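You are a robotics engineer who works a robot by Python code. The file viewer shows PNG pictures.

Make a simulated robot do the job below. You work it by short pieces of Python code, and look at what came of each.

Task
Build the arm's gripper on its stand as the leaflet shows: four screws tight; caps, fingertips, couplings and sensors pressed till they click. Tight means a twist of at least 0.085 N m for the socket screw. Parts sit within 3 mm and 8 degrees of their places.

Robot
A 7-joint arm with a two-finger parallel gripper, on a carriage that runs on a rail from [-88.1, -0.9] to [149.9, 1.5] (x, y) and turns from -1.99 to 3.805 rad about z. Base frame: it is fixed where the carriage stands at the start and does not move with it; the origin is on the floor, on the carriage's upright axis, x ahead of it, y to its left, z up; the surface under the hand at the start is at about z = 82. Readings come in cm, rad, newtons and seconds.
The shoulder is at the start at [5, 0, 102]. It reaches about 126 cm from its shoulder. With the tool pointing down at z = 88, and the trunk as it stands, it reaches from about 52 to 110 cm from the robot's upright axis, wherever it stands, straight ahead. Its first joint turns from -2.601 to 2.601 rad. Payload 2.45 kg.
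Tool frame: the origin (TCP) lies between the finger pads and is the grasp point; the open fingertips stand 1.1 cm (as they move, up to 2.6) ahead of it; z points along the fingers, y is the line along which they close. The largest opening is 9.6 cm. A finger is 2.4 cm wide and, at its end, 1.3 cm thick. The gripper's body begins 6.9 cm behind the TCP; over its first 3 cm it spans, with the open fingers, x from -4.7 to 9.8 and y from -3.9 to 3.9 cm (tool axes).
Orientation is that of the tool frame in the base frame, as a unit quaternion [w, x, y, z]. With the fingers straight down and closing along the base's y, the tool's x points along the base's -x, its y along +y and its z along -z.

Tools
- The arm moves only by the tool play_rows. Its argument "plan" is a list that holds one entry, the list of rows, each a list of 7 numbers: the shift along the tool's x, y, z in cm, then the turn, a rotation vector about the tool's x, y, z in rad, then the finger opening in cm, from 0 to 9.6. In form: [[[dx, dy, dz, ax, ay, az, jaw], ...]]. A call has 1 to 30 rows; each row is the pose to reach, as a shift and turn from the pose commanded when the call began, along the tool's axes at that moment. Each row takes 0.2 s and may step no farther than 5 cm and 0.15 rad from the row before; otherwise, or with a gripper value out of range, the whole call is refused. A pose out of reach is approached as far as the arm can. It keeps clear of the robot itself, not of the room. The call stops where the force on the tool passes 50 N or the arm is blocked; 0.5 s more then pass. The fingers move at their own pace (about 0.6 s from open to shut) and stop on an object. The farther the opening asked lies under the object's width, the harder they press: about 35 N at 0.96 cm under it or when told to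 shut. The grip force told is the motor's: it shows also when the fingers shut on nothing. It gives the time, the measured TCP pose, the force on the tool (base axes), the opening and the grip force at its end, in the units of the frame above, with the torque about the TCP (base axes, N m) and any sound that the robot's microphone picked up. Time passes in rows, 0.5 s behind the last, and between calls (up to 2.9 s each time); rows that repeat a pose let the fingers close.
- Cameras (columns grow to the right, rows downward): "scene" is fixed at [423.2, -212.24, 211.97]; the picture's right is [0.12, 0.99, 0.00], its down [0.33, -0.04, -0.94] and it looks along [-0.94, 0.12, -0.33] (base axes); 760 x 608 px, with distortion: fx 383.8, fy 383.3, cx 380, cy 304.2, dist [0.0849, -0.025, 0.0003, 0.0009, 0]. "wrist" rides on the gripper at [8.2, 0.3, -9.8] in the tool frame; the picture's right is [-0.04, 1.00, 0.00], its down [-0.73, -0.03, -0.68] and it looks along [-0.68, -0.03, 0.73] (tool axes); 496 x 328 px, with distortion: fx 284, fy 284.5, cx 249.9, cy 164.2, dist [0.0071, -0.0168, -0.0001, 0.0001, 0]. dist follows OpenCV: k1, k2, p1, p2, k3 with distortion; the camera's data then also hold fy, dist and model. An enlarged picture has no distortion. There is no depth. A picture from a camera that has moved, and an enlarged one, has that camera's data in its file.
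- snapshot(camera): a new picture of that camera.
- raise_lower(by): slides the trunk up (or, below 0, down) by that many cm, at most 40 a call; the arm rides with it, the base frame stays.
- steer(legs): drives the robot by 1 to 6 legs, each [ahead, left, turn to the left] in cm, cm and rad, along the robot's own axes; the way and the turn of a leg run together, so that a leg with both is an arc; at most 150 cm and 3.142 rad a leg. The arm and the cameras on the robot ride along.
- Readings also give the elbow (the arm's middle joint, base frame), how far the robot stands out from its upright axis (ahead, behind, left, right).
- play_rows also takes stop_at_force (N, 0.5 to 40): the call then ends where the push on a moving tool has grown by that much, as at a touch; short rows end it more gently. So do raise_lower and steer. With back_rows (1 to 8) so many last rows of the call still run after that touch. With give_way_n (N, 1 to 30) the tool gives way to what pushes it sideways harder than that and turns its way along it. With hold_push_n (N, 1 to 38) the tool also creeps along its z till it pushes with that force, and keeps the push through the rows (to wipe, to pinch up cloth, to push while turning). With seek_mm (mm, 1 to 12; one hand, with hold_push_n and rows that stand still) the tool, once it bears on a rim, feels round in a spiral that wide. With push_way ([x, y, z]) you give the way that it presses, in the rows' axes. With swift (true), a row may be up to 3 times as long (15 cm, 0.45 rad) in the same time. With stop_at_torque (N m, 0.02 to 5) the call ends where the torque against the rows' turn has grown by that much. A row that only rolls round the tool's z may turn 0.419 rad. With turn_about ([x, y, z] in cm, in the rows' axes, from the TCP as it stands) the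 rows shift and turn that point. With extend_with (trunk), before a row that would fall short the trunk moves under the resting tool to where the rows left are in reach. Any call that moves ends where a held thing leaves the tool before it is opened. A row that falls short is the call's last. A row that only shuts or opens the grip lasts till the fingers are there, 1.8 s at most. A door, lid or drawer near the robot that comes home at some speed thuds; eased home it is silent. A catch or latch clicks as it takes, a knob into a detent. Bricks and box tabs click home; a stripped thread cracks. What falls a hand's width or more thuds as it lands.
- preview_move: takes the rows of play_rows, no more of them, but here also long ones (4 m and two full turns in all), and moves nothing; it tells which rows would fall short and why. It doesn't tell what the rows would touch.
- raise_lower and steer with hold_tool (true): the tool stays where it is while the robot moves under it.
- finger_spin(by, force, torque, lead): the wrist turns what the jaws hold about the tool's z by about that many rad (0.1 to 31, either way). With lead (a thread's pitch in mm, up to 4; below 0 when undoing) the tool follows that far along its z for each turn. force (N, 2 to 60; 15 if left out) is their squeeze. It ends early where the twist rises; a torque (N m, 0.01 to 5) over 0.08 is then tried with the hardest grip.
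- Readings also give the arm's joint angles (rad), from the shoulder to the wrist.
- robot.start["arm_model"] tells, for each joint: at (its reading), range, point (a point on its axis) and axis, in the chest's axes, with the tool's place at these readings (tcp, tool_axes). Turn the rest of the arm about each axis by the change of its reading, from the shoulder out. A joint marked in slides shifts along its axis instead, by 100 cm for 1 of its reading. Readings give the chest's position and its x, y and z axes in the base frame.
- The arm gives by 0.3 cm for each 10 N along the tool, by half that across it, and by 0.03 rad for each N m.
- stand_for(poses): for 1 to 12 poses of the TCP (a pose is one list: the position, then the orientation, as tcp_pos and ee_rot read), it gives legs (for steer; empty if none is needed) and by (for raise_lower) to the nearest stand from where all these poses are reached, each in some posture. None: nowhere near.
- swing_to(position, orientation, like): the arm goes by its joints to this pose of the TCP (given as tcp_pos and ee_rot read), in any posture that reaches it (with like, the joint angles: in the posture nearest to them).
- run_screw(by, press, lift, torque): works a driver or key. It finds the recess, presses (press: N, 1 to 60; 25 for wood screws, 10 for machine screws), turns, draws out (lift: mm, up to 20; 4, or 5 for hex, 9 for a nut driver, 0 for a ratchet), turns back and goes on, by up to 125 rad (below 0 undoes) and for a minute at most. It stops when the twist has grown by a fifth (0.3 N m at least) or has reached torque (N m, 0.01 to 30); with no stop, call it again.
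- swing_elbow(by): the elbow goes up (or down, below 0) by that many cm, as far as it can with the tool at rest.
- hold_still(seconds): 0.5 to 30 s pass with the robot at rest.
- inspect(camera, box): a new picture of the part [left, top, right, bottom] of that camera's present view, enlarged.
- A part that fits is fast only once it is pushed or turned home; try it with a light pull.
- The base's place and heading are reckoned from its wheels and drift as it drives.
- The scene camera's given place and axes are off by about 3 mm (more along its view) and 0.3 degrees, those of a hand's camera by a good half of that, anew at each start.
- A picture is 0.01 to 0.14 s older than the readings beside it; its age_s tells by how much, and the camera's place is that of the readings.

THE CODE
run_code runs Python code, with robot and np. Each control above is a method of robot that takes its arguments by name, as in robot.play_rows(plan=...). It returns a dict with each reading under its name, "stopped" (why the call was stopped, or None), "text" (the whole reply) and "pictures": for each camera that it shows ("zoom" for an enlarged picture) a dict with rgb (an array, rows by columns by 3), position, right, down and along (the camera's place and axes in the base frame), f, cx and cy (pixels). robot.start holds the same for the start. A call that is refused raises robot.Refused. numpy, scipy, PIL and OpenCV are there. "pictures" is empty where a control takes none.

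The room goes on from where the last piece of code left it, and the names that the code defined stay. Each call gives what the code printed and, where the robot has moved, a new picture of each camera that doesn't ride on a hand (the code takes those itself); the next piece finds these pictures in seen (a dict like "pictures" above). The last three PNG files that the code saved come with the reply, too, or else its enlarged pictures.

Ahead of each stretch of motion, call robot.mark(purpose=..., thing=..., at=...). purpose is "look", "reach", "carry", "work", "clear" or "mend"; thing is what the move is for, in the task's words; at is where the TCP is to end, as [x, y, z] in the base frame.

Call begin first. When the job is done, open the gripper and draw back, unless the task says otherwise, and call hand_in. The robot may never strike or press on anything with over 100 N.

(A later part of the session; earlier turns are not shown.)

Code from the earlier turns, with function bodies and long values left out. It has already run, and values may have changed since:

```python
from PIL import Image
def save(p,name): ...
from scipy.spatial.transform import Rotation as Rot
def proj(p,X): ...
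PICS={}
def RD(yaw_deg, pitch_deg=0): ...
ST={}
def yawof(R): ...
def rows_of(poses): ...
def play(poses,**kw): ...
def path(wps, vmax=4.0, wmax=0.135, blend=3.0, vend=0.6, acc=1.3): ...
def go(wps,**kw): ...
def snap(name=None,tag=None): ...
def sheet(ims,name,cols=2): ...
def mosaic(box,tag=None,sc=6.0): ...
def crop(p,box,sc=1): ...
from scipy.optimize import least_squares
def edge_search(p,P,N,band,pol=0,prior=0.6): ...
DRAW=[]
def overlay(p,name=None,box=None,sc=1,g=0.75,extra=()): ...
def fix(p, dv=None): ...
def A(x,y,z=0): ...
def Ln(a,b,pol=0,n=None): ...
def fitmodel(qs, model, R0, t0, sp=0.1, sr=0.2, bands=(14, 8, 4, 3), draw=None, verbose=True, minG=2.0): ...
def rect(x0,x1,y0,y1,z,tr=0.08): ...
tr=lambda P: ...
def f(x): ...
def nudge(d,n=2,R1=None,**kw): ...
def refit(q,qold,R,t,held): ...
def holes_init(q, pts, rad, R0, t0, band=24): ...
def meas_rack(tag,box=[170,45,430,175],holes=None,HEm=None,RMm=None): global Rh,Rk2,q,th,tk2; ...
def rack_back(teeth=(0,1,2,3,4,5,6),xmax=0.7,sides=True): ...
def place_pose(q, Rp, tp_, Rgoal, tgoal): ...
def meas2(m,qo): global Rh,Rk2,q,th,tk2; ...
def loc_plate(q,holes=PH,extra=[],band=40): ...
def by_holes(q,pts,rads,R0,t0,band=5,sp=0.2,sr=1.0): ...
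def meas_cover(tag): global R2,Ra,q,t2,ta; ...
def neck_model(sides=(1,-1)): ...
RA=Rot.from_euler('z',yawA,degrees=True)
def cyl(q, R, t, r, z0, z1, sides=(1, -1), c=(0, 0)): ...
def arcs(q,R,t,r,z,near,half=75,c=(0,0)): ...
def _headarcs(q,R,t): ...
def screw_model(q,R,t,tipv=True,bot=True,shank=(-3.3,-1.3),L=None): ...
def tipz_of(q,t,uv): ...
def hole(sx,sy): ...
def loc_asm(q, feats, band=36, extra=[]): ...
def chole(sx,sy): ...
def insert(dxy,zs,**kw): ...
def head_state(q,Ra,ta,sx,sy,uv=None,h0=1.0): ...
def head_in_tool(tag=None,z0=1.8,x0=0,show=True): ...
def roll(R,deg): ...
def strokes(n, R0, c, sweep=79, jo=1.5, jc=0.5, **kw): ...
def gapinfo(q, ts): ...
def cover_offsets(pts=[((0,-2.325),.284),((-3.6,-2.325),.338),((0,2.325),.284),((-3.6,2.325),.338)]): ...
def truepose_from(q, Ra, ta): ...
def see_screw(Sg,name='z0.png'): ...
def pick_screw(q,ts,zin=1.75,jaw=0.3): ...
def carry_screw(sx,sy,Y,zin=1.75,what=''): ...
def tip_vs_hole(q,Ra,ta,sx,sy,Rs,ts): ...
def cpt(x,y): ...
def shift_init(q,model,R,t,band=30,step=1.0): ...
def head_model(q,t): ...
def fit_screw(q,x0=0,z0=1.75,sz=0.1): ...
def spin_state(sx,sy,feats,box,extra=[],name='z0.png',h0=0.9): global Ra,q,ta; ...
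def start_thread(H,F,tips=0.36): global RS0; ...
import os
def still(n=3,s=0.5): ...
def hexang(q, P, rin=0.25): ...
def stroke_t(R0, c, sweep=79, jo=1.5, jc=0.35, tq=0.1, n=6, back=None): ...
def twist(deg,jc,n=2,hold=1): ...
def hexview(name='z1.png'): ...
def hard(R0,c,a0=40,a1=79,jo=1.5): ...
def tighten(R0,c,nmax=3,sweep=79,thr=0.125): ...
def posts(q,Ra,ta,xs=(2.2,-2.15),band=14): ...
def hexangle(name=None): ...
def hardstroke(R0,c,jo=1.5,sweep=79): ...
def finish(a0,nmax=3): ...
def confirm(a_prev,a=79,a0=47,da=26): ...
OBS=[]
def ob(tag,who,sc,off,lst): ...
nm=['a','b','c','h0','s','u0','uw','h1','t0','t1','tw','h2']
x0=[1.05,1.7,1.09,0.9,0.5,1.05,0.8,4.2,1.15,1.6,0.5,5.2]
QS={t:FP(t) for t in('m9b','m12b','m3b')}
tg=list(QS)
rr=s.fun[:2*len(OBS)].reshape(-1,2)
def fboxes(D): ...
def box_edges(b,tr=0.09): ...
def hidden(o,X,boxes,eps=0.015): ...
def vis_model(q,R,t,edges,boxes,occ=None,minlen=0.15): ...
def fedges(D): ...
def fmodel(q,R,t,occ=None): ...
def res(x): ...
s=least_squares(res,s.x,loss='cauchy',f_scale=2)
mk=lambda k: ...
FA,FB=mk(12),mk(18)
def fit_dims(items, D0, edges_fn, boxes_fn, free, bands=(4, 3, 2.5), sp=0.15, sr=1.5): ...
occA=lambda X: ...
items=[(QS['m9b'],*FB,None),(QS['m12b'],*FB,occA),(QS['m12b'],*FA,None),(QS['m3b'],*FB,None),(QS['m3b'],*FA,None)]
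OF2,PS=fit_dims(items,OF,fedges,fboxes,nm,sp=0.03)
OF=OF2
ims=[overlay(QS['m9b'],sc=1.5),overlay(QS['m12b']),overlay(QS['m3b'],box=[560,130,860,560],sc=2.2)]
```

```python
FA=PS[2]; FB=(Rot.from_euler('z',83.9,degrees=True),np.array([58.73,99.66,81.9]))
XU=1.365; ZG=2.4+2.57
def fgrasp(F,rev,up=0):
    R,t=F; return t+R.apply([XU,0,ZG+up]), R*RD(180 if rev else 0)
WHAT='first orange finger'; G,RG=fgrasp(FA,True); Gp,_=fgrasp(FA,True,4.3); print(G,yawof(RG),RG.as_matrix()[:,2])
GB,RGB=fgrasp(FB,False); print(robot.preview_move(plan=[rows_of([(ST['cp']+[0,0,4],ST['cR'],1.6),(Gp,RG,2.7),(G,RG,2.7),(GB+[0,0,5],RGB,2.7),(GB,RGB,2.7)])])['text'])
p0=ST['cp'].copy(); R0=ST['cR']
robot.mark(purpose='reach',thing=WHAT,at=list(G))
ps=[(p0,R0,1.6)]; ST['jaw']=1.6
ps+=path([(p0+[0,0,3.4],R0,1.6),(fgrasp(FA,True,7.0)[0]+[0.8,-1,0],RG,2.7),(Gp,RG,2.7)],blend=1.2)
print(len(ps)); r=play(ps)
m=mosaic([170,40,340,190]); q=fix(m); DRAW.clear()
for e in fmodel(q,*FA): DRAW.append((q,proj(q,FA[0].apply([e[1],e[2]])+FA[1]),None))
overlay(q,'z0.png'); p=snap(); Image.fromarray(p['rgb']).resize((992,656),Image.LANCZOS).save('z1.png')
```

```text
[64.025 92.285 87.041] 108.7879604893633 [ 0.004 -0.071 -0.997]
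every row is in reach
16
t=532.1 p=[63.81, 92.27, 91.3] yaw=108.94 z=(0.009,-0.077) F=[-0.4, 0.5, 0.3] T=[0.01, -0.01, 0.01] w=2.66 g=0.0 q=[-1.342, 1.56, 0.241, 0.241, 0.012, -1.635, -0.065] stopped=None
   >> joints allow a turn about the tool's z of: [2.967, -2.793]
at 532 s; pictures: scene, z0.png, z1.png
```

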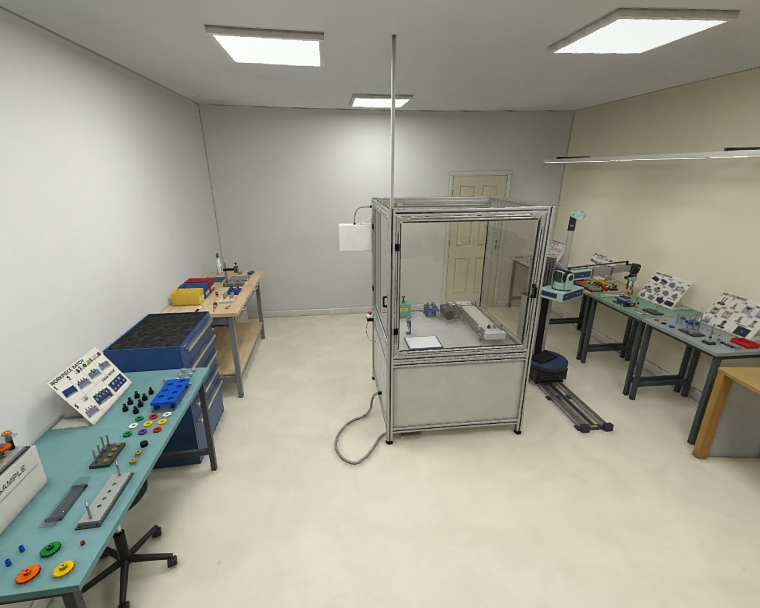

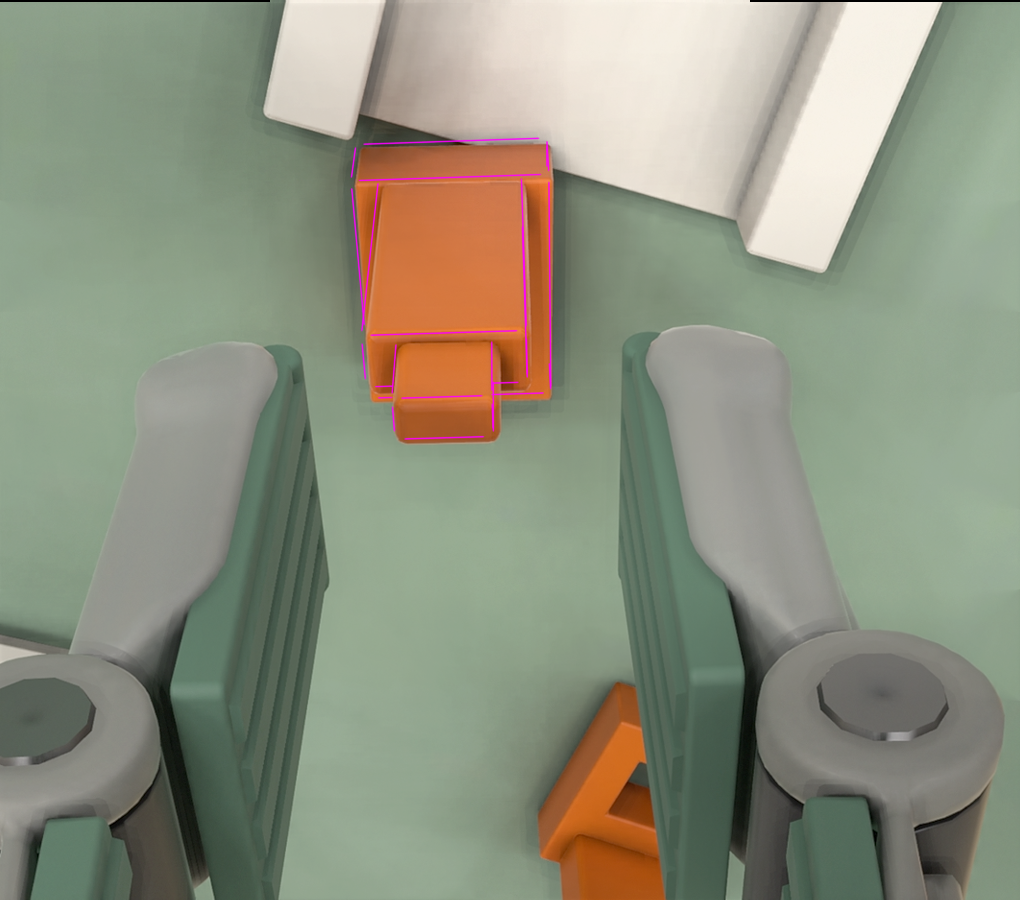

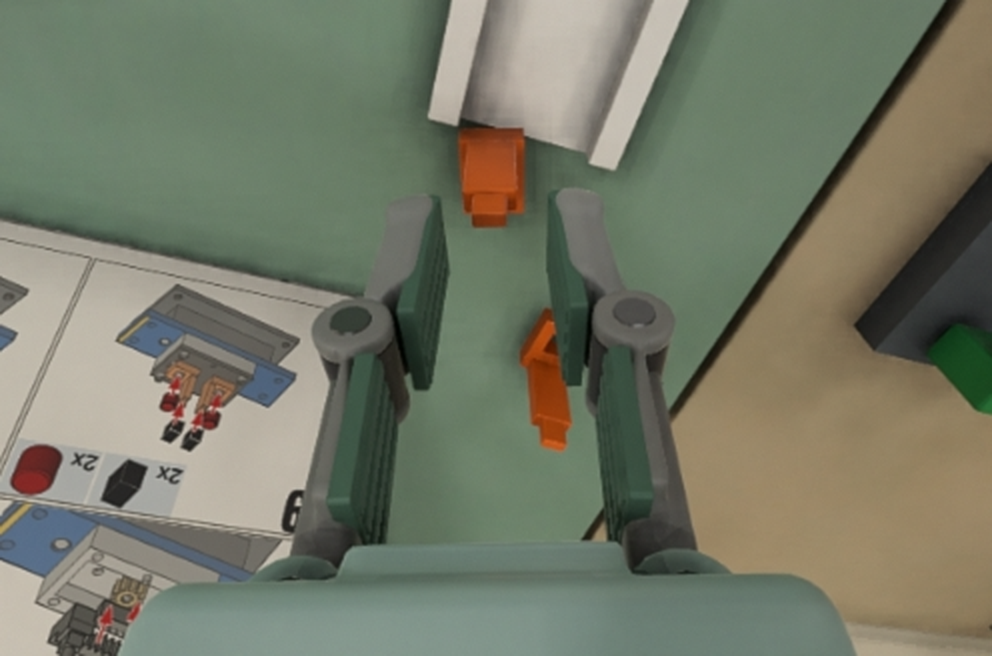

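```python
DRAW.clear(); R_,t_=FA; t1=shift_init(q,fmodel(q,R_,t_),R_,t_,band=10)
Rf,tf=fitmodel(q,fmodel(q,R_,t1),R_,t1,[0.1,0.1,0.04],[0.3,0.3,0.8],bands=(5,3,3))
print('upright in tool',q['tR'].inv().apply(tf+Rf.apply([XU,0,ZG])-q['tp']),np.degrees((q['tR'].inv()*Rf*RD(180)).as_rotvec()))
m2=mosaic([0,135,165,262],tag='leaf9'); Image.fromarray(m2['rgb']).rotate(180).resize((1485,1143),Image.LANCZOS).save('z1.png')
save(crop(PICS['above'],[120,110,370,230],5),'z2.png')
```

```text
fit t [63.583 93.232 82.07 ] d [ 0.05  -0.031  0.08 ] rot [-0.007 -0.203 -0.818] sd [0.003 0.007 0.019] [0.064 0.051 0.096] med 0.58 inl 0.70
upright in tool [-0.139 -0.192  4.033] [-0.045 -0.063  1.024]
at 532 s; pictures: z1.png, z2.png
```

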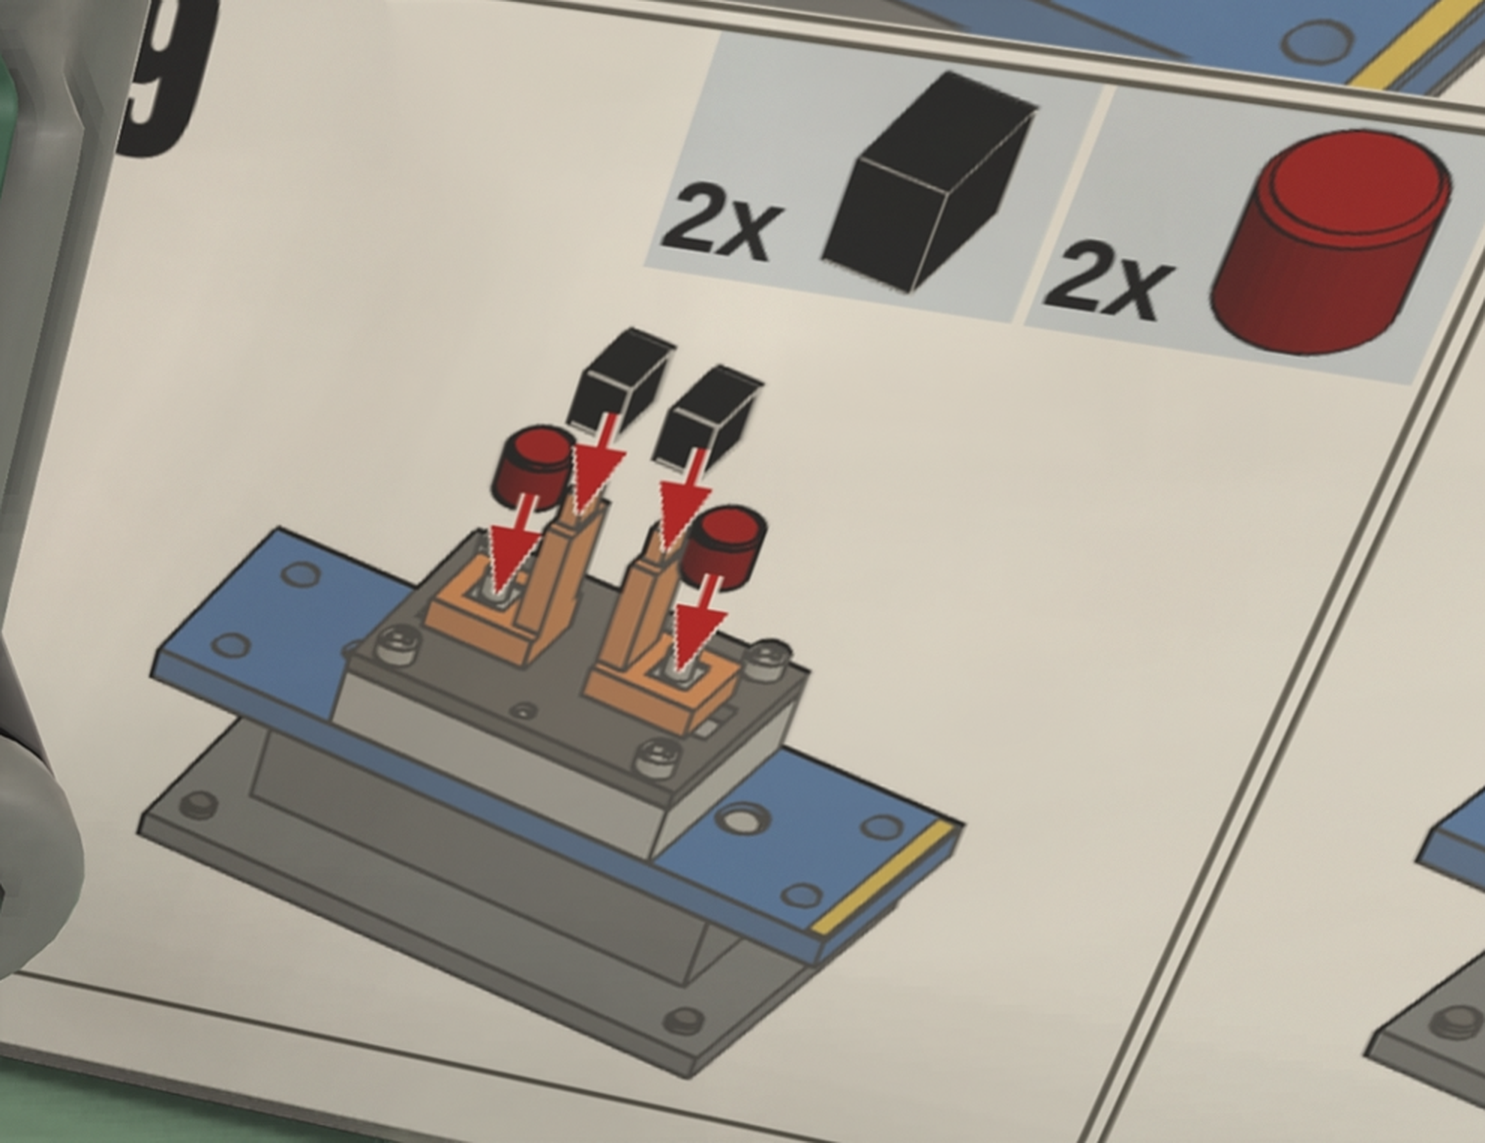

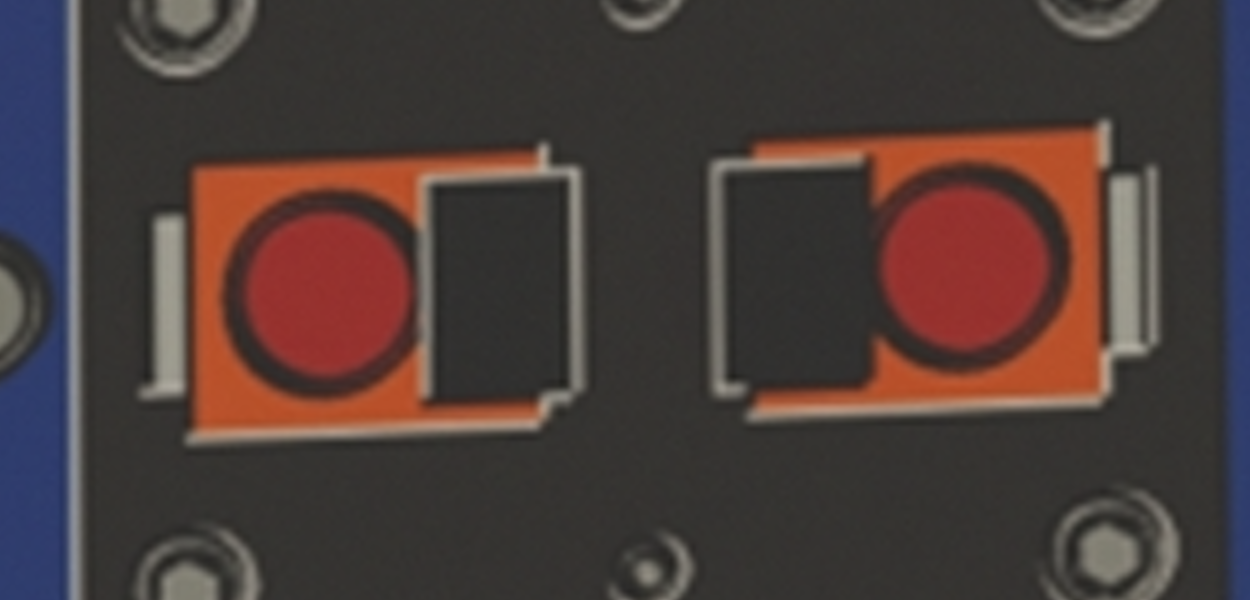

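```python
def goto_rel(q,Tg,Rg,jaw,vmax=1.4,vend=0.35,first=0.45):
    # move so that the tool (as seen in picture q) ends at (Tg,Rg); side error is taken out early
    c0=ST['cp'].copy(); R0=ST['cR']; T=c0+(Tg-q['tp']); R1=(Rg*q['tR'].inv())*R0; ax=R1.apply([0,0,1]); d=(T-c0)@ax
    return path([(T-ax*d*(1-first),R1,jaw),(T,R1,jaw)],vmax=vmax,vend=vend,blend=0.6),T,R1
Tg,Rg=fgrasp((Rf,tf),True); ps,T,R1=goto_rel(q,Tg+[0,-0.04,-0.03],Rg,2.6)
r=play(ps+[(T,R1,2.5),(T,R1,0.6)])
m=mosaic([190,50,310,220]); q=fix(m); DRAW.clear(); overlay(q,'z0.png')
```

```text
t=534.0 p=[64.07, 92.12, 87.18] yaw=107.95 z=(0.006,-0.073) F=[-0.9, -0.6, 0.2] T=[-0.01, 0.01, 0.04] w=1.6 g=29.5 q=[-1.34, 1.517, 0.239, 0.239, 0.014, -1.59, -0.047] stopped=None
   >> mean force: [0.22, -0.17, 0.16] | joints allow a turn about the tool's z of: [2.967, -2.967]
at 534 s; pictures: scene, z0.png
```

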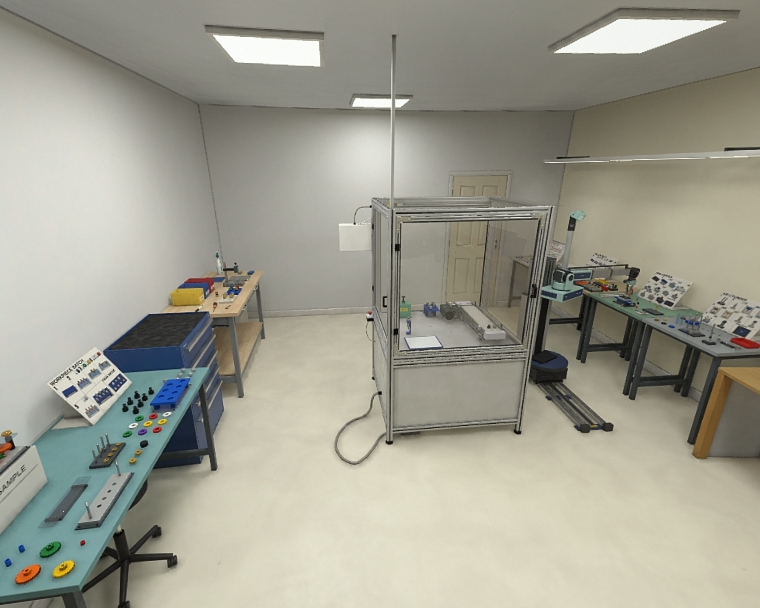

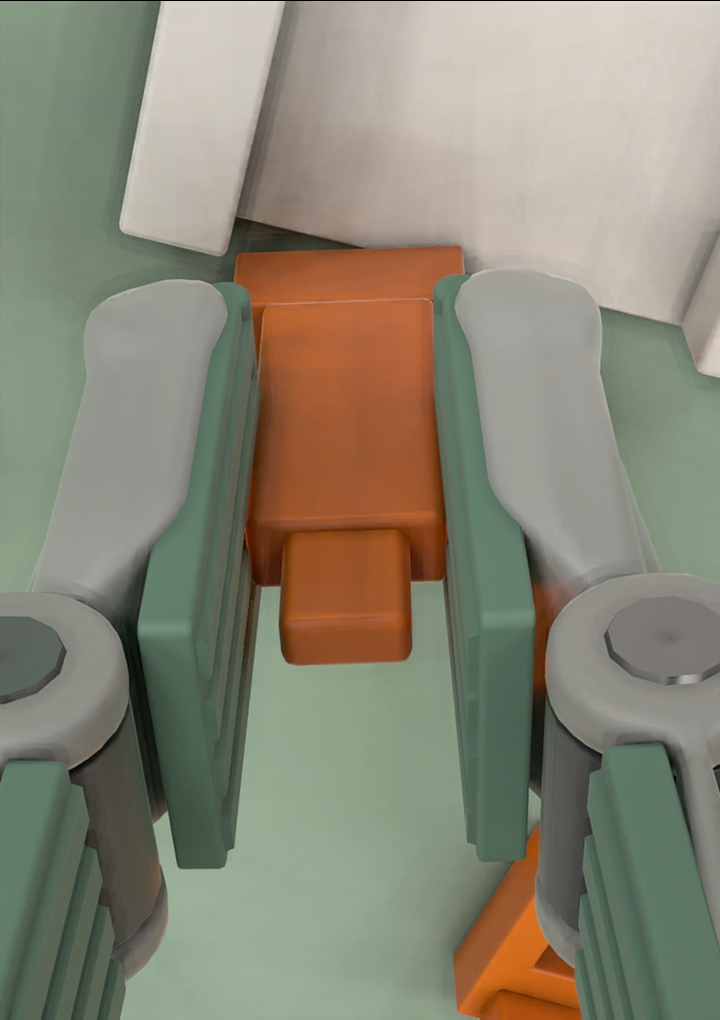

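```python
def occ_hand(q,w,mg=0.07):
    B=[(-1.25-mg,1.25+mg,s0,s1,-1.4,2.62+mg) for s0,s1 in((w/2-mg,w/2+1.5),(-w/2-1.5,-w/2+mg))]+[(-1.6,1.6,s0,s1,-6,0.4) for s0,s1 in((w/2+0.5,w/2+2.6),(-w/2-2.6,-w/2-0.5))]
    Ri=q['tR'].inv(); o=Ri.apply(q['position']-q['tp'])
    return lambda X:hidden(o,Ri.apply(X-q['tp']),B,0)
def inhand(q,R,t): return q['tR'].inv()*R,q['tR'].inv().apply(t-q['tp'])
def fromhand(q,h): return q['tR']*h[0],q['tp']+q['tR'].apply(h[1])
oc=occ_hand(q,1.6); t1=shift_init(q,fmodel(q,Rf,tf,oc),Rf,tf,band=20)
Rf2,tf2=fitmodel(q,fmodel(q,Rf,t1,oc),Rf,t1,[0.1,0.1,0.08],[0.4,0.4,1.0],bands=(5,3,3))
HA=inhand(q,Rf2,tf2); print('in hand',HA[1],np.degrees((HA[0]*RD(180)).as_rotvec())); overlay(q,'z0.png')
def tool_for(h,Rgoal,tgoal): Rt=Rgoal*h[0].inv(); return tgoal-Rt.apply(h[1]),Rt
Rgoal=RA; T,Rt=tool_for(HA,Rgoal,A(-2.2,0,4.6+0.45)); print(T,yawof(Rt),Rt.as_matrix()[:,2])
robot.mark(purpose='carry',thing=WHAT,at=list(T+[0,0,-2.35]))
p0=ST['cp'].copy(); R0=ST['cR']; j=ST['jaw']
r=go([(p0-R0.apply([0,0,8.5]),R0,j),(T+[-1.2,1.2,2.6],Rt,j),(T+[0,0,0.9],Rt,j),(T,Rt,j)],blend=1.5)
m=mosaic([110,0,390,190]); q=fix(m); DRAW.clear(); overlay(q,'z1.png',sc=0.9)
```

```text
fit t [63.579 92.982 81.962] d [-0.026 -0.015 -0.108] rot [-0.422  0.436 -0.064] sd [0.008 0.014 0.033] [0.107 0.077 0.197] med 0.45 inl 0.75
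in hand [-1.401  0.007  5.018] [-0.417  0.074 -0.026]
[86.921 69.739 96.923] -179.51244403702398 [-0.001  0.007 -1.   ]
t=537.6 p=[86.81, 69.76, 97.04] yaw=-179.43 z=(0.000,0.000) F=[-0.9, -0.6, -0.2] T=[-0.02, 0.0, 0.01] w=1.6 g=29.9 q=[-1.101, 1.644, 0.103, 0.103, 0.0, -1.644, -1.559] stopped=None
   >> joints allow a turn about the tool's z of: [4.538, -1.396]
at 538 s; pictures: scene, z0.png, z1.png
```

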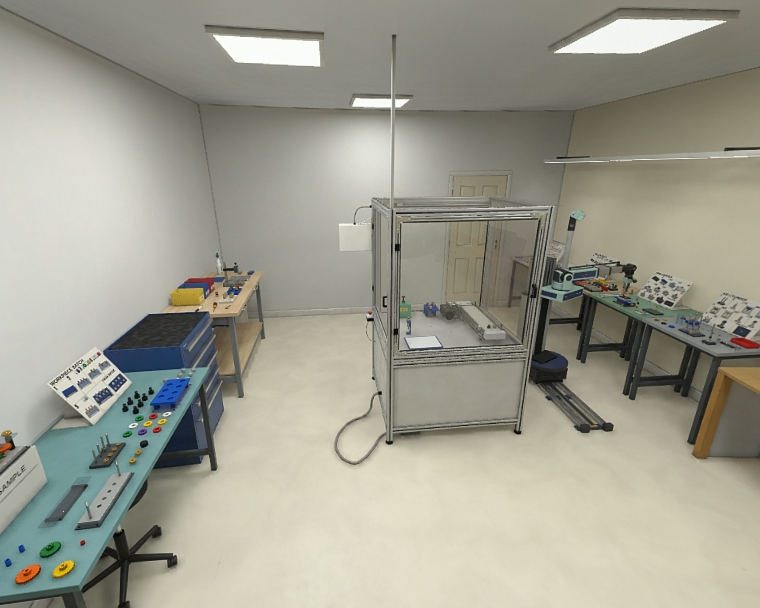

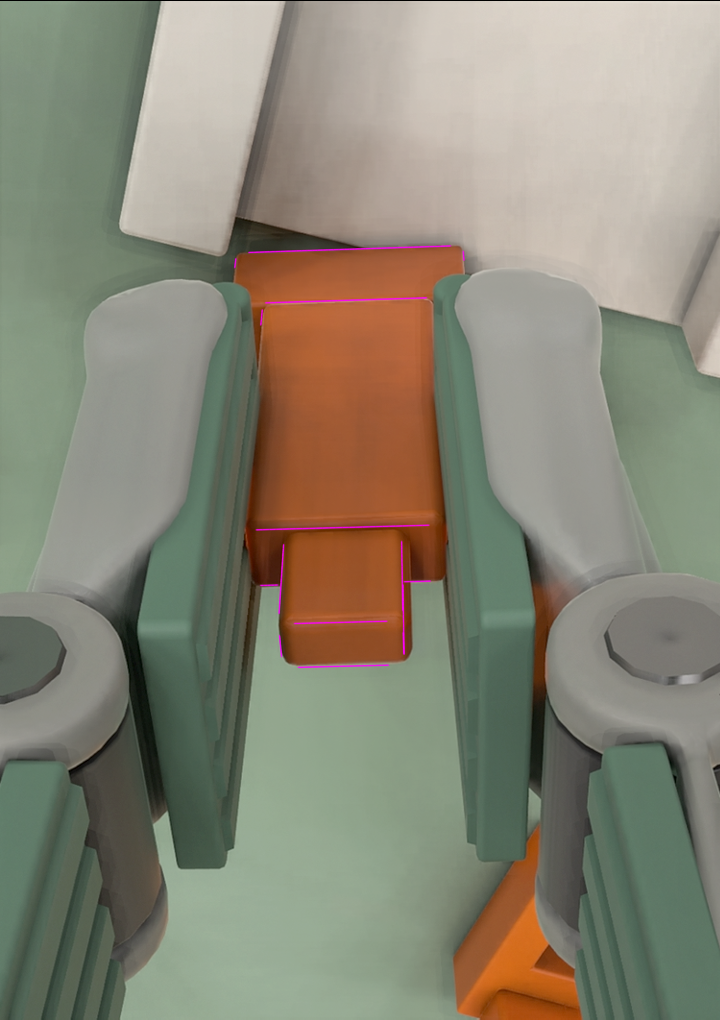

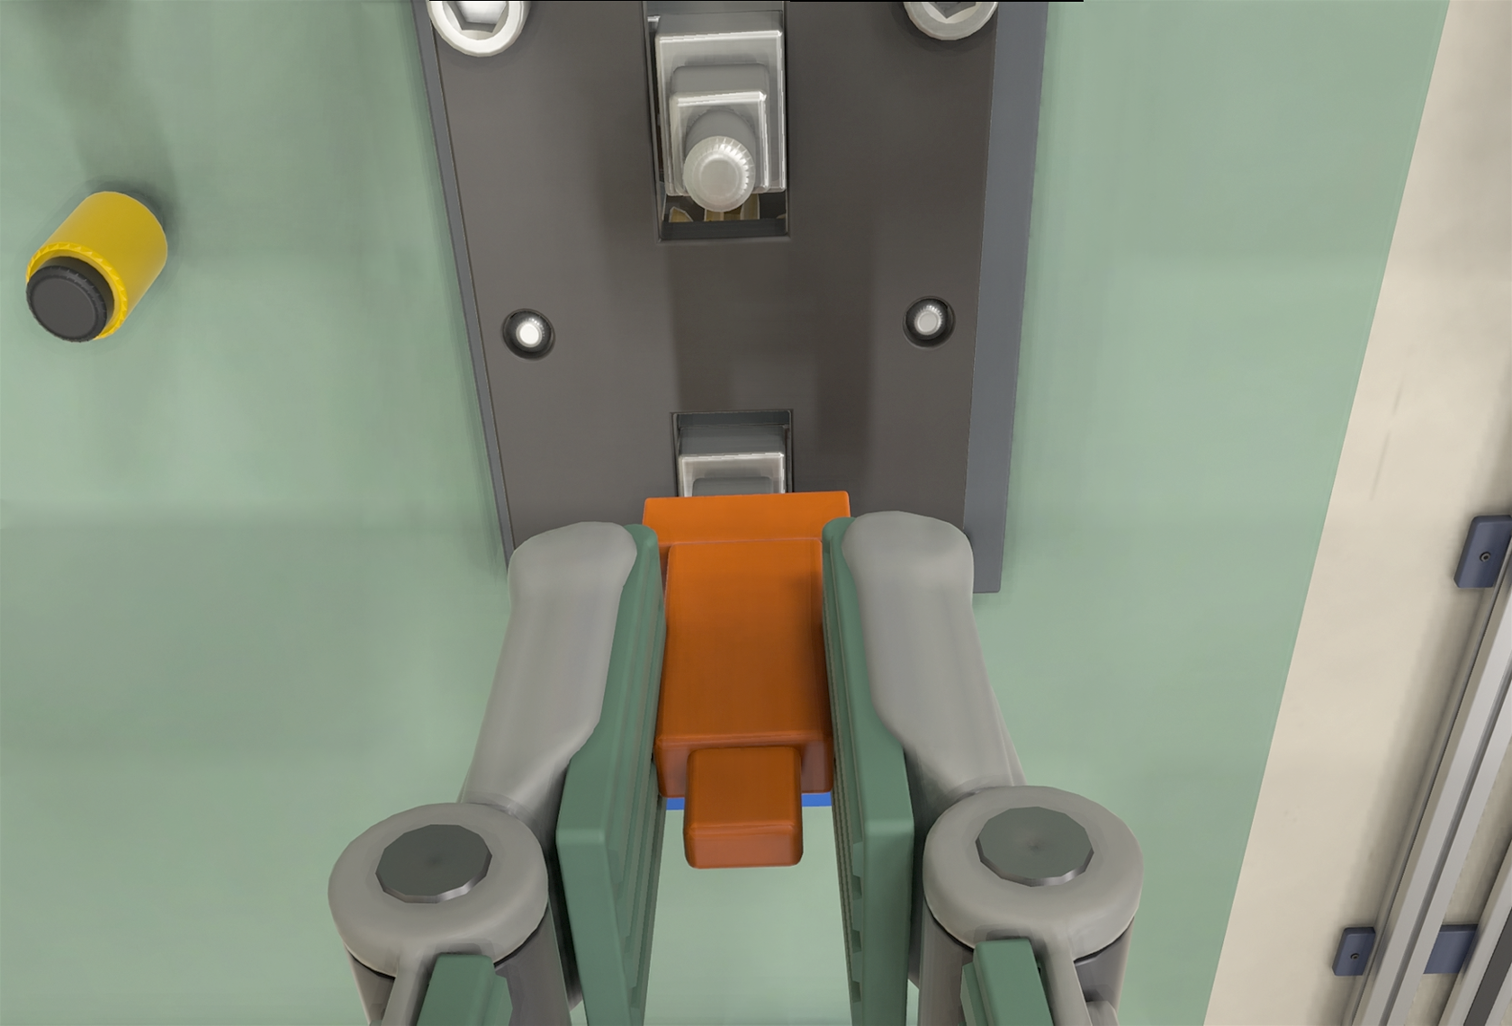

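```python
DRAW.clear()
CE=lambda x0,x1,s:Ln(cpt(x0,s*2.885),cpt(x1,s*2.885))
def loc_cover(q,x0=-2.8,x1=3.0,more=[]):
    return loc_asm(q,[(cpt(0,-2.325),.284),(cpt(0,2.325),.284)],extra=[CE(x0,x1,1),CE(x0,x1,-1)]+more)
Ra,ta=loc_cover(q)
def block(q,Ra,ta,x,edges,band=14):
    M={'in+':Ln([.788,-.55,0],[.788,.55,0]),'in-':Ln([-.788,-.55,0],[-.788,.55,0])}; mod=[M[e] if isinstance(e,str) else e for e in edges]
    W=ta+Ra.apply([x,0.03,2.70]); Rr,tr=fitmodel(q,mod,Ra,shift_init(q,mod,Ra,W,band=band),[0.2,0.2,0.005],0.05,bands=(4,3),verbose=False); return Ra.inv().apply(tr-ta)
print('left block',block(q,Ra,ta,-2.25,['in+',Ln([0.2,.648,0],[.72,.648,0]),Ln([0.2,-.648,0],[.72,-.648,0])]))
print('right block',block(q,Ra,ta,2.3,['in+',Ln([-.7,.648,0],[.72,.648,0]),Ln([-.7,-.648,0],[.72,-.648,0])]))
oc=occ_hand(q,1.6); R_,t_=fromhand(q,HA)
Rp,tp=fitmodel(q,fmodel(q,R_,t_,oc),R_,t_,[0.08,0.08,0.04],[0.4,0.3,1.0],bands=(4,3,3))
print('finger in asm',Ra.inv().apply(tp-ta),np.degrees((Ra.inv()*Rp).as_rotvec()))
overlay(q,'z0.png',box=[450,0,1200,1000],sc=1.3)
```

```text
shifts [(-11.0, 8.0, 2.6), (-14.0, 5.0, 2.5)]
fit t [87.635 69.903 86.877] d [-0.074  0.002 -0.126] rot [ 0.005  0.011 -0.074] sd [0.007 0.004 0.011] [0.093 0.097 0.049] med 0.32 inl 0.80
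asm shift [-0.078  0.127  0.02 ]
left block [-2.273  0.064  2.7  ]
right block [ 2.357 -0.006  2.701]
fit t [85.275 69.705 91.99 ] d [-0.011 -0.009 -0.015] rot [-0.036  0.176  0.169] sd [0.012 0.008 0.024] [0.056 0.093 0.217] med 0.56 inl 0.81
finger in asm [-2.362 -0.191  5.112] [-0.366  0.051  0.612]
at 538 s; pictures: z0.png
```

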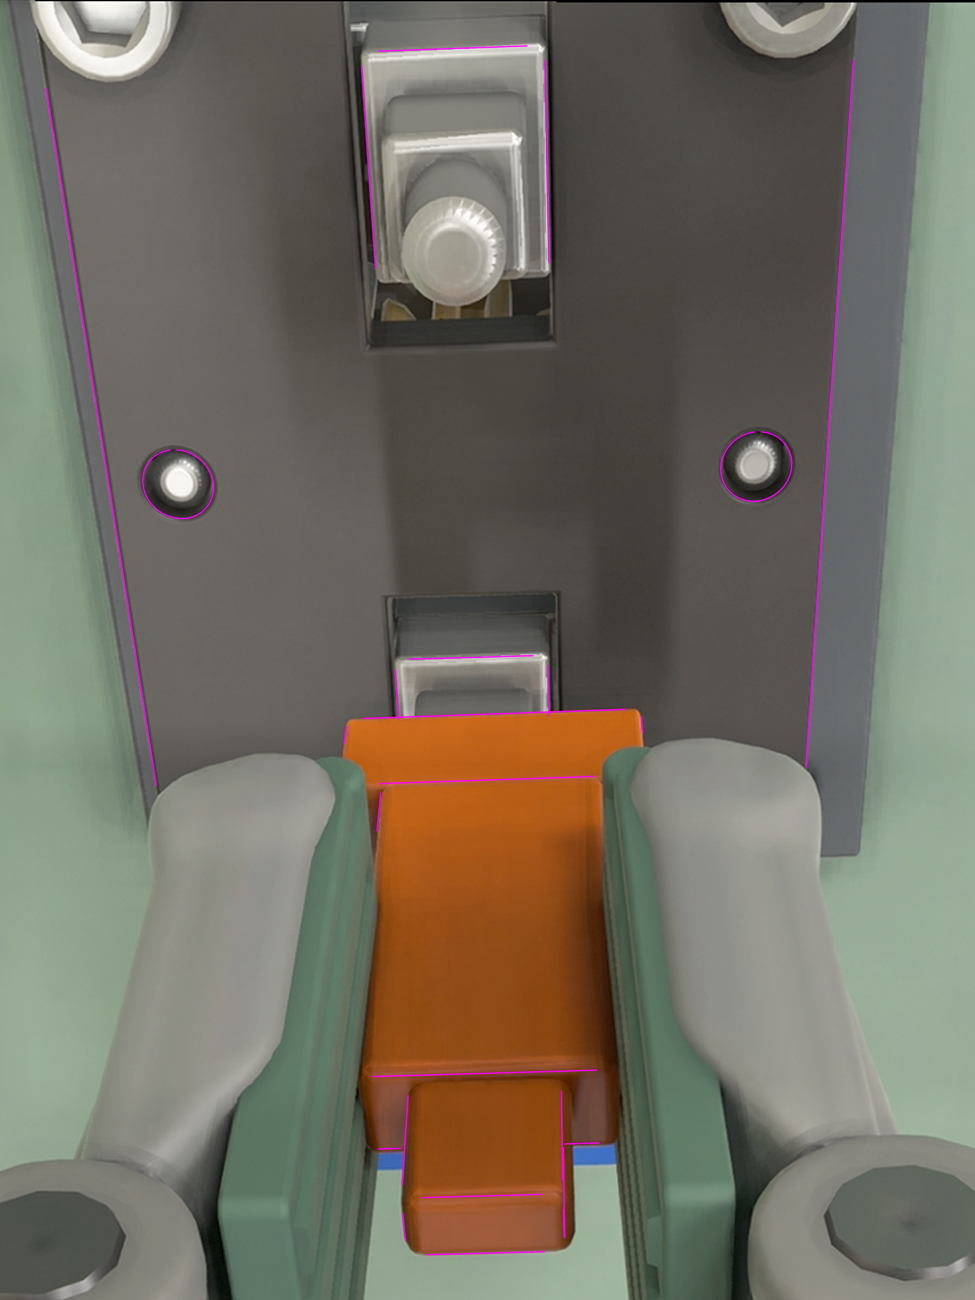

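```python
c=ST['cp'].copy(); d=np.array([0.09,0.235,0]); R1=Rot.from_euler('z',-0.4,degrees=True)*ST['cR']
r=play([(c+d*f+[0,0,-z],R1,ST['jaw']) for f,z in((0.7,0.08),(1,0.2),(1,0.42),(1,0.7),(1,1.0),(1,1.25))],stop_at_force=3)
m=mosaic([185,0,315,185]); q=fix(m); DRAW.clear()
Ra,ta=loc_cover(q)
oc=occ_hand(q,1.6); R_,t_=fromhand(q,HA)
Rp,tp=fitmodel(q,fmodel(q,R_,t_,oc),R_,t_,[0.08,0.08,0.04],[0.4,0.3,1.0],bands=(4,3,3))
print('finger in asm',Ra.inv().apply(tp-ta),np.degrees((Ra.inv()*Rp).as_rotvec())); overlay(q,'z0.png')
```

```text
t=539.3 p=[86.92, 69.84, 95.69] yaw=-179.54 z=(-0.000,0.004) F=[-0.6, 0.6, 0.3] T=[0.01, 0.02, 0.03] w=1.6 g=29.4 q=[-1.1, 1.623, 0.103, 0.103, -0.002, -1.62, -1.553] stopped=None
   >> joints allow a turn about the tool's z of: [4.538, -1.396]
shifts [(2.0, 2.0, 2.6), (-4.0, 0.0, 2.5)]
fit t [87.724 69.783 86.942] d [-0.068  0.005 -0.107] rot [ 0.001  0.017 -0.033] sd [0.007 0.004 0.01 ] [0.091 0.096 0.048] med 0.28 inl 0.77
asm shift [0.011 0.007 0.085]
fit t [85.479 69.764 90.702] d [-0.018 -0.003 -0.024] rot [-0.043  0.166 -0.093] sd [0.012 0.008 0.024] [0.055 0.091 0.233] med 0.51 inl 0.77
finger in asm [-2.247 -0.007  3.76 ] [-0.107  0.032  0.016]
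at 539 s; pictures: scene, z0.png
```

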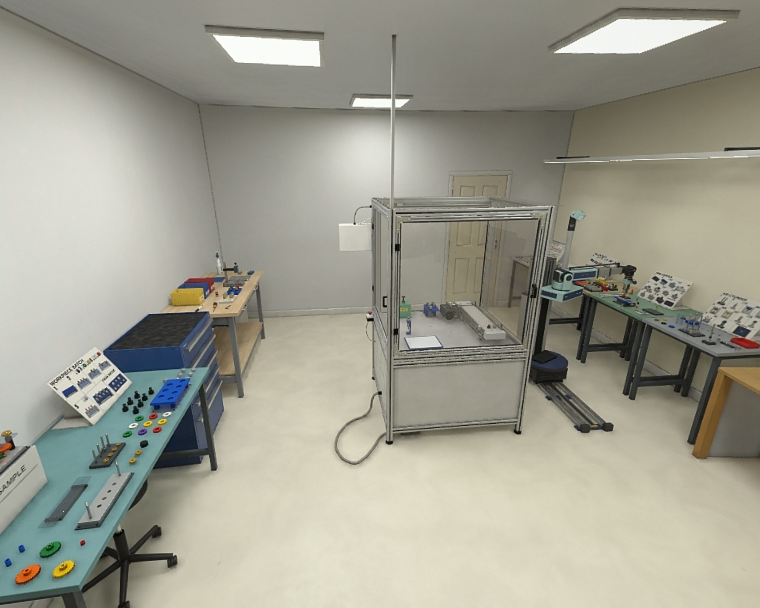

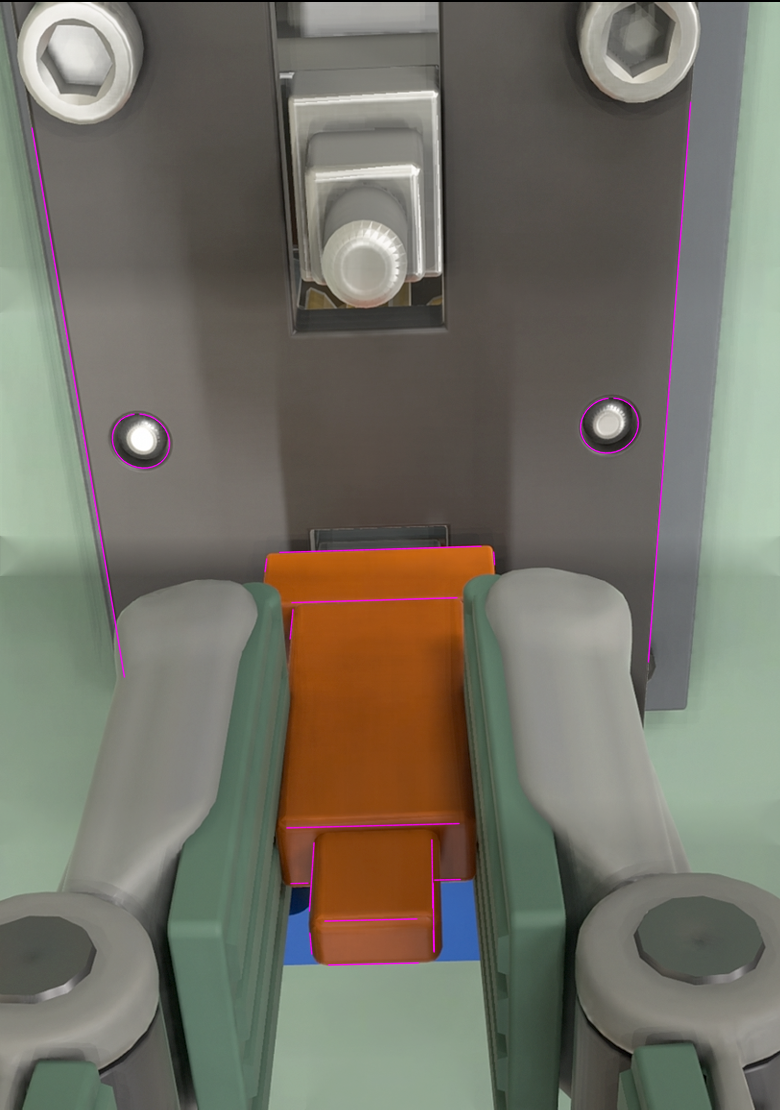

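```python
r=insert([-0.03,0.05],[0.05,0.14,0.26,0.42,0.62,0.82,0.97,1.09,1.2,1.3],stop_at_force=4)
def fin_state(h,w=1.6,box=[185,0,315,185],x0=-2.0):
    global q,Ra,ta,Rp,tp
    m=mosaic(box); q=fix(m); DRAW.clear(); Ra,ta=loc_cover(q,x0=x0)
    oc=occ_hand(q,w); R_,t_=fromhand(q,h)
    Rp,tp=fitmodel(q,fmodel(q,R_,t_,oc),R_,t_,[0.08,0.08,0.04],[0.4,0.3,1.0],bands=(4,3,3))
    print('finger in asm',Ra.inv().apply(tp-ta),np.degrees((Ra.inv()*Rp).as_rotvec())); overlay(q,'z0.png')
fin_state(HA)
```

```text
t=542.1 p=[86.75, 70.02, 94.75] yaw=-179.54 z=(-0.000,0.004) F=[0.0, 0.2, 0.2] T=[-0.03, 0.0, -0.03] w=1.6 g=28.9 q=[-1.101, 1.609, 0.103, 0.103, -0.002, -1.604, -1.552] stopped=stopped in row 10: the force on the tool changed by as much as was asked; the commanded pose now lies on the row's line, as far along as the tool got
   >> joints allow a turn about the tool's z of: [4.538, -1.396] | stopped in row 10: the force on the tool changed by as much as was asked; the commanded pose now lies on the row's line, as far along as the tool got
shifts [(4.0, -3.0, 2.6), (-5.0, -5.0, 2.5)]
fit t [87.825 69.783 87.033] d [-0.039  0.012 -0.054] rot [-0.032 -0.046 -0.061] sd [0.007 0.004 0.009] [0.092 0.097 0.054] med 0.41 inl 0.77
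asm shift [0.113 0.007 0.176]
fit t [85.399 69.849 89.678] d [-0.023 -0.006 -0.033] rot [-0.034  0.151  0.086] sd [0.012 0.007 0.024] [0.053 0.09  0.219] med 0.49 inl 0.70
finger in asm [-2.424  0.077  2.646] [-0.073 -0.02   0.04 ]
at 542 s; pictures: scene, z0.png
```

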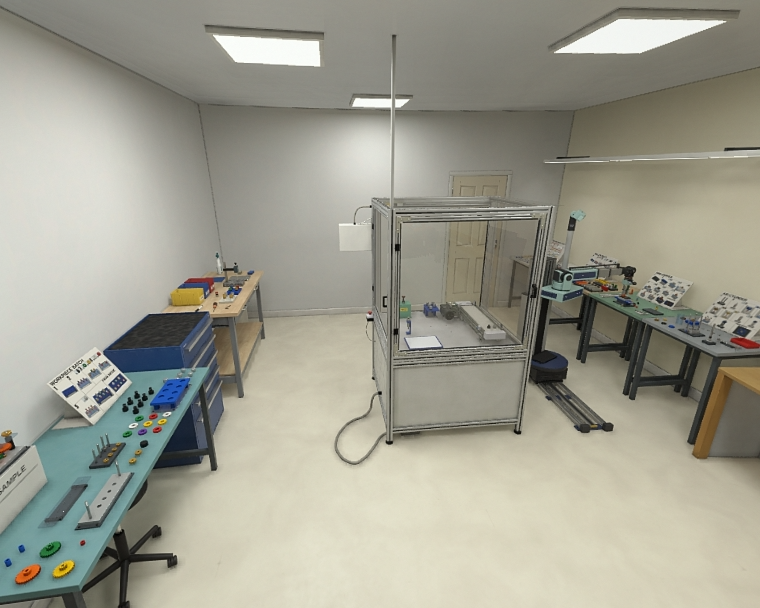

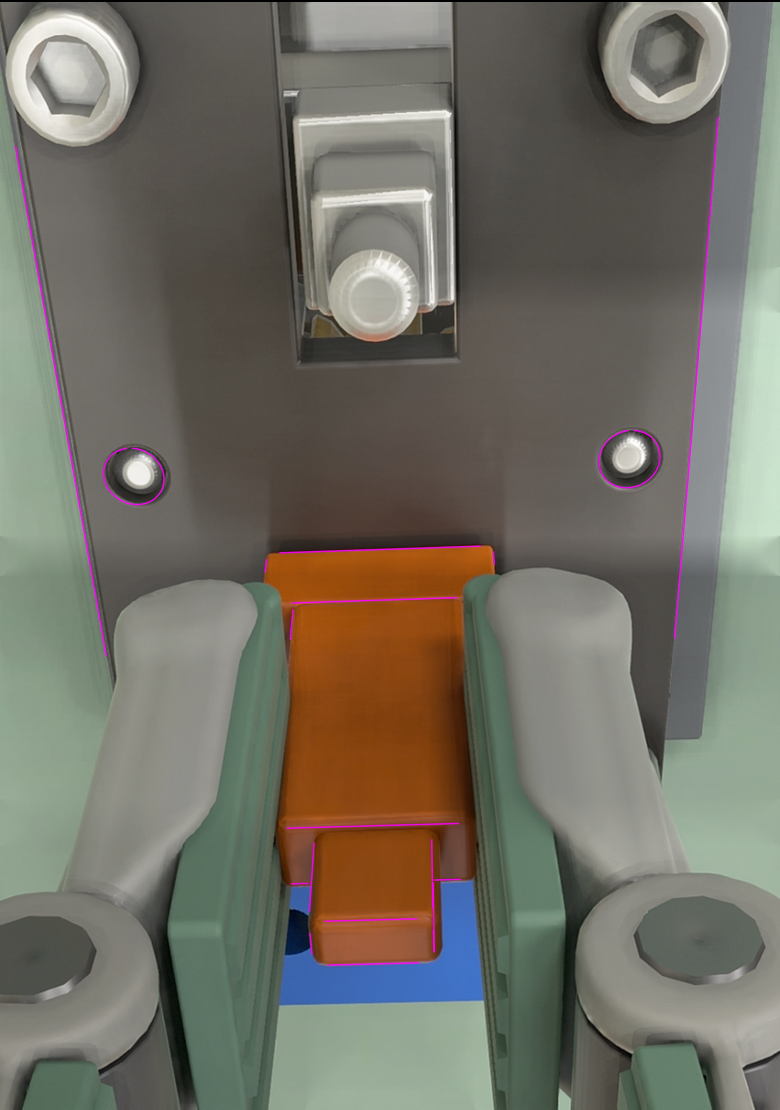

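```python
robot.mark(purpose='work',thing=WHAT,at=list(ST['cp']+[-0.15,0,0]))
c=ST['cp']+[-0.15,0,0.0]; R0=ST['cR']
r=play([(ST['cp']+[-0.08,0,0],R0,0.6),(c,R0,0.6)]); fin_state(HA)
print('right block',block(q,Ra,ta,2.4,['in+',Ln([-.7,.648,0],[.72,.648,0]),Ln([-.7,-.648,0],[.72,-.648,0])]))
```

```text
t=542.7 p=[86.78, 69.97, 94.68] yaw=-179.54 z=(-0.000,0.004) F=[1.4, -0.1, 0.1] T=[-0.03, -0.01, -0.02] w=1.6 g=29.0 q=[-1.103, 1.609, 0.103, 0.103, -0.002, -1.604, -1.55] stopped=None
   >> joints allow a turn about the tool's z of: [4.538, -1.396]
shifts [(-1.0, -9.0, 2.6), (-8.0, -10.0, 2.5)]
fit t [87.842 69.819 86.952] d [-0.033  0.009 -0.043] rot [-0.021 -0.047 -0.023] sd [0.007 0.004 0.009] [0.092 0.097 0.054] med 0.45 inl 0.77
asm shift [0.129 0.043 0.095]
fit t [85.365 69.876 89.599] d [-0.024 -0.006 -0.034] rot [-0.031  0.139  0.083] sd [0.012 0.007 0.024] [0.052 0.09  0.22 ] med 0.48 inl 0.71
finger in asm [-2.475  0.073  2.649] [-0.117 -0.017  0.062]
right block [ 2.341 -0.034  2.701]
at 543 s; pictures: scene, z0.png
```

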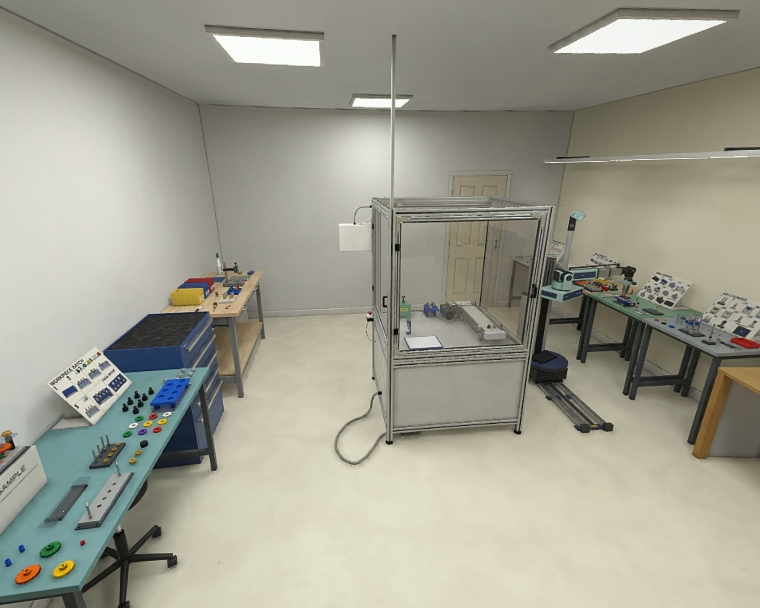

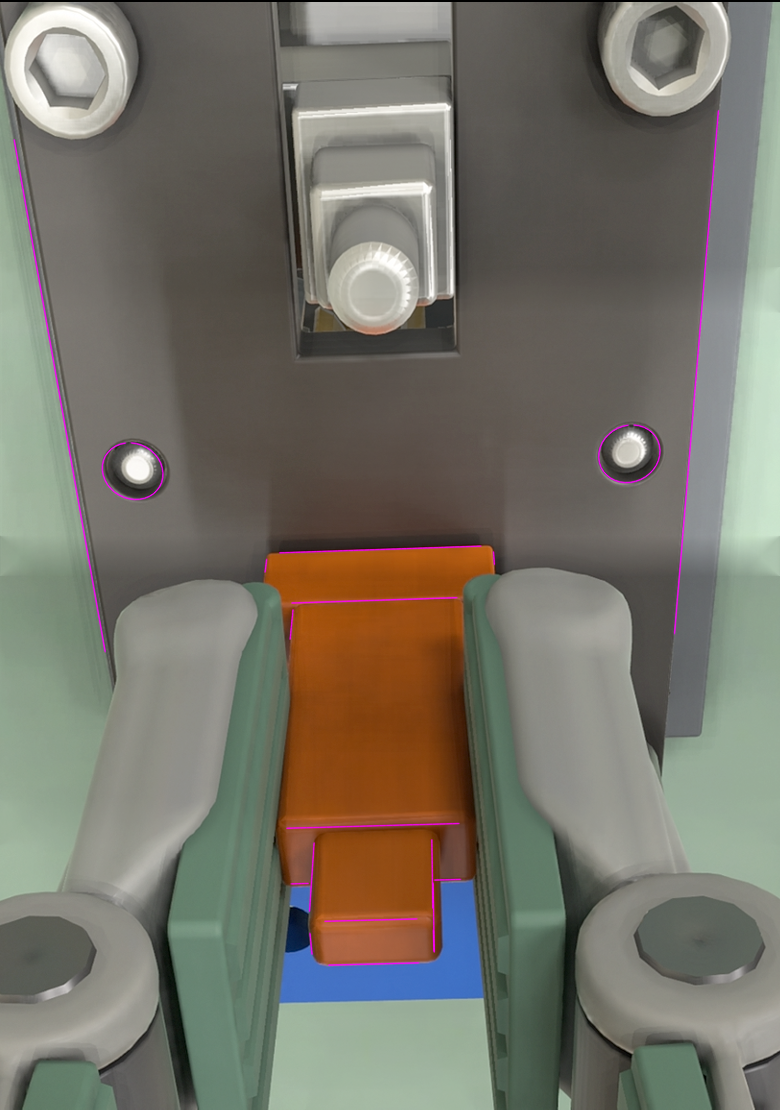

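```python
c=ST['cp']+[-0.11,0,0.0]; R0=ST['cR']
play([(c,R0,0.6),(c,R0,0.6),(c,R0,2.5)])
WHAT='second orange finger'; G,RG=fgrasp(FB,False); Gp,_=fgrasp(FB,False,4.3)
robot.mark(purpose='reach',thing=WHAT,at=list(G))
ps=path([(c+[0,0,4.6],R0,2.5),(Gp+[0.8,-1,2.6],RG,2.7),(Gp,RG,2.7)],blend=1.0,wmax=0.145)
print(len(ps)); r=play(ps)
m=mosaic([190,20,310,150]); q=fix(m); DRAW.clear()
R_,t_=FB; t1=shift_init(q,fmodel(q,R_,t_),R_,t_,band=25)
Rf,tf=fitmodel(q,fmodel(q,R_,t1),R_,t1,[0.1,0.1,0.1],[0.2,0.2,0.8],bands=(5,3,3))
print('upright in tool',q['tR'].inv().apply(tf+Rf.apply([XU,0,ZG])-q['tp']),np.degrees((q['tR'].inv()*Rf*RD(0)).as_rotvec()))
overlay(q,'z0.png'); p=snap(); Image.fromarray(p['rgb']).resize((992,656),Image.LANCZOS).save('z1.png')
```

```text
t=543.7 p=[86.44, 69.96, 94.72] yaw=-179.54 z=(0.002,0.002) F=[0.1, 0.0, -0.1] T=[0.0, -0.03, 0.02] w=2.46 g=0.1 q=[-1.105, 1.609, 0.103, 0.103, -0.003, -1.606, -1.548] stopped=None
   >> mean force: [0.21, -0.12, -0.11] | joints allow a turn about the tool's z of: [4.538, -1.396]
17
t=547.6 p=[59.16, 100.98, 91.11] yaw=83.84 z=(-0.003,-0.003) F=[-0.7, -0.8, -0.2] T=[-0.01, 0.0, 0.0] w=2.63 g=0.1 q=[-1.367, 1.56, 0.281, 0.281, 0.003, -1.562, 0.4] stopped=None
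   >> joints allow a turn about the tool's z of: [2.618, -3.316]
fit t [58.576 99.69  81.882] d [ 0.01   0.016 -0.018] rot [ 0.161  0.014 -0.439] sd [0.002 0.006 0.018] [0.084 0.06  0.094] med 0.54 inl 0.74
upright in tool [-0.087  0.192  4.115] [ 0.129 -0.36   0.312]
at 548 s; pictures: scene, z0.png, z1.png
```

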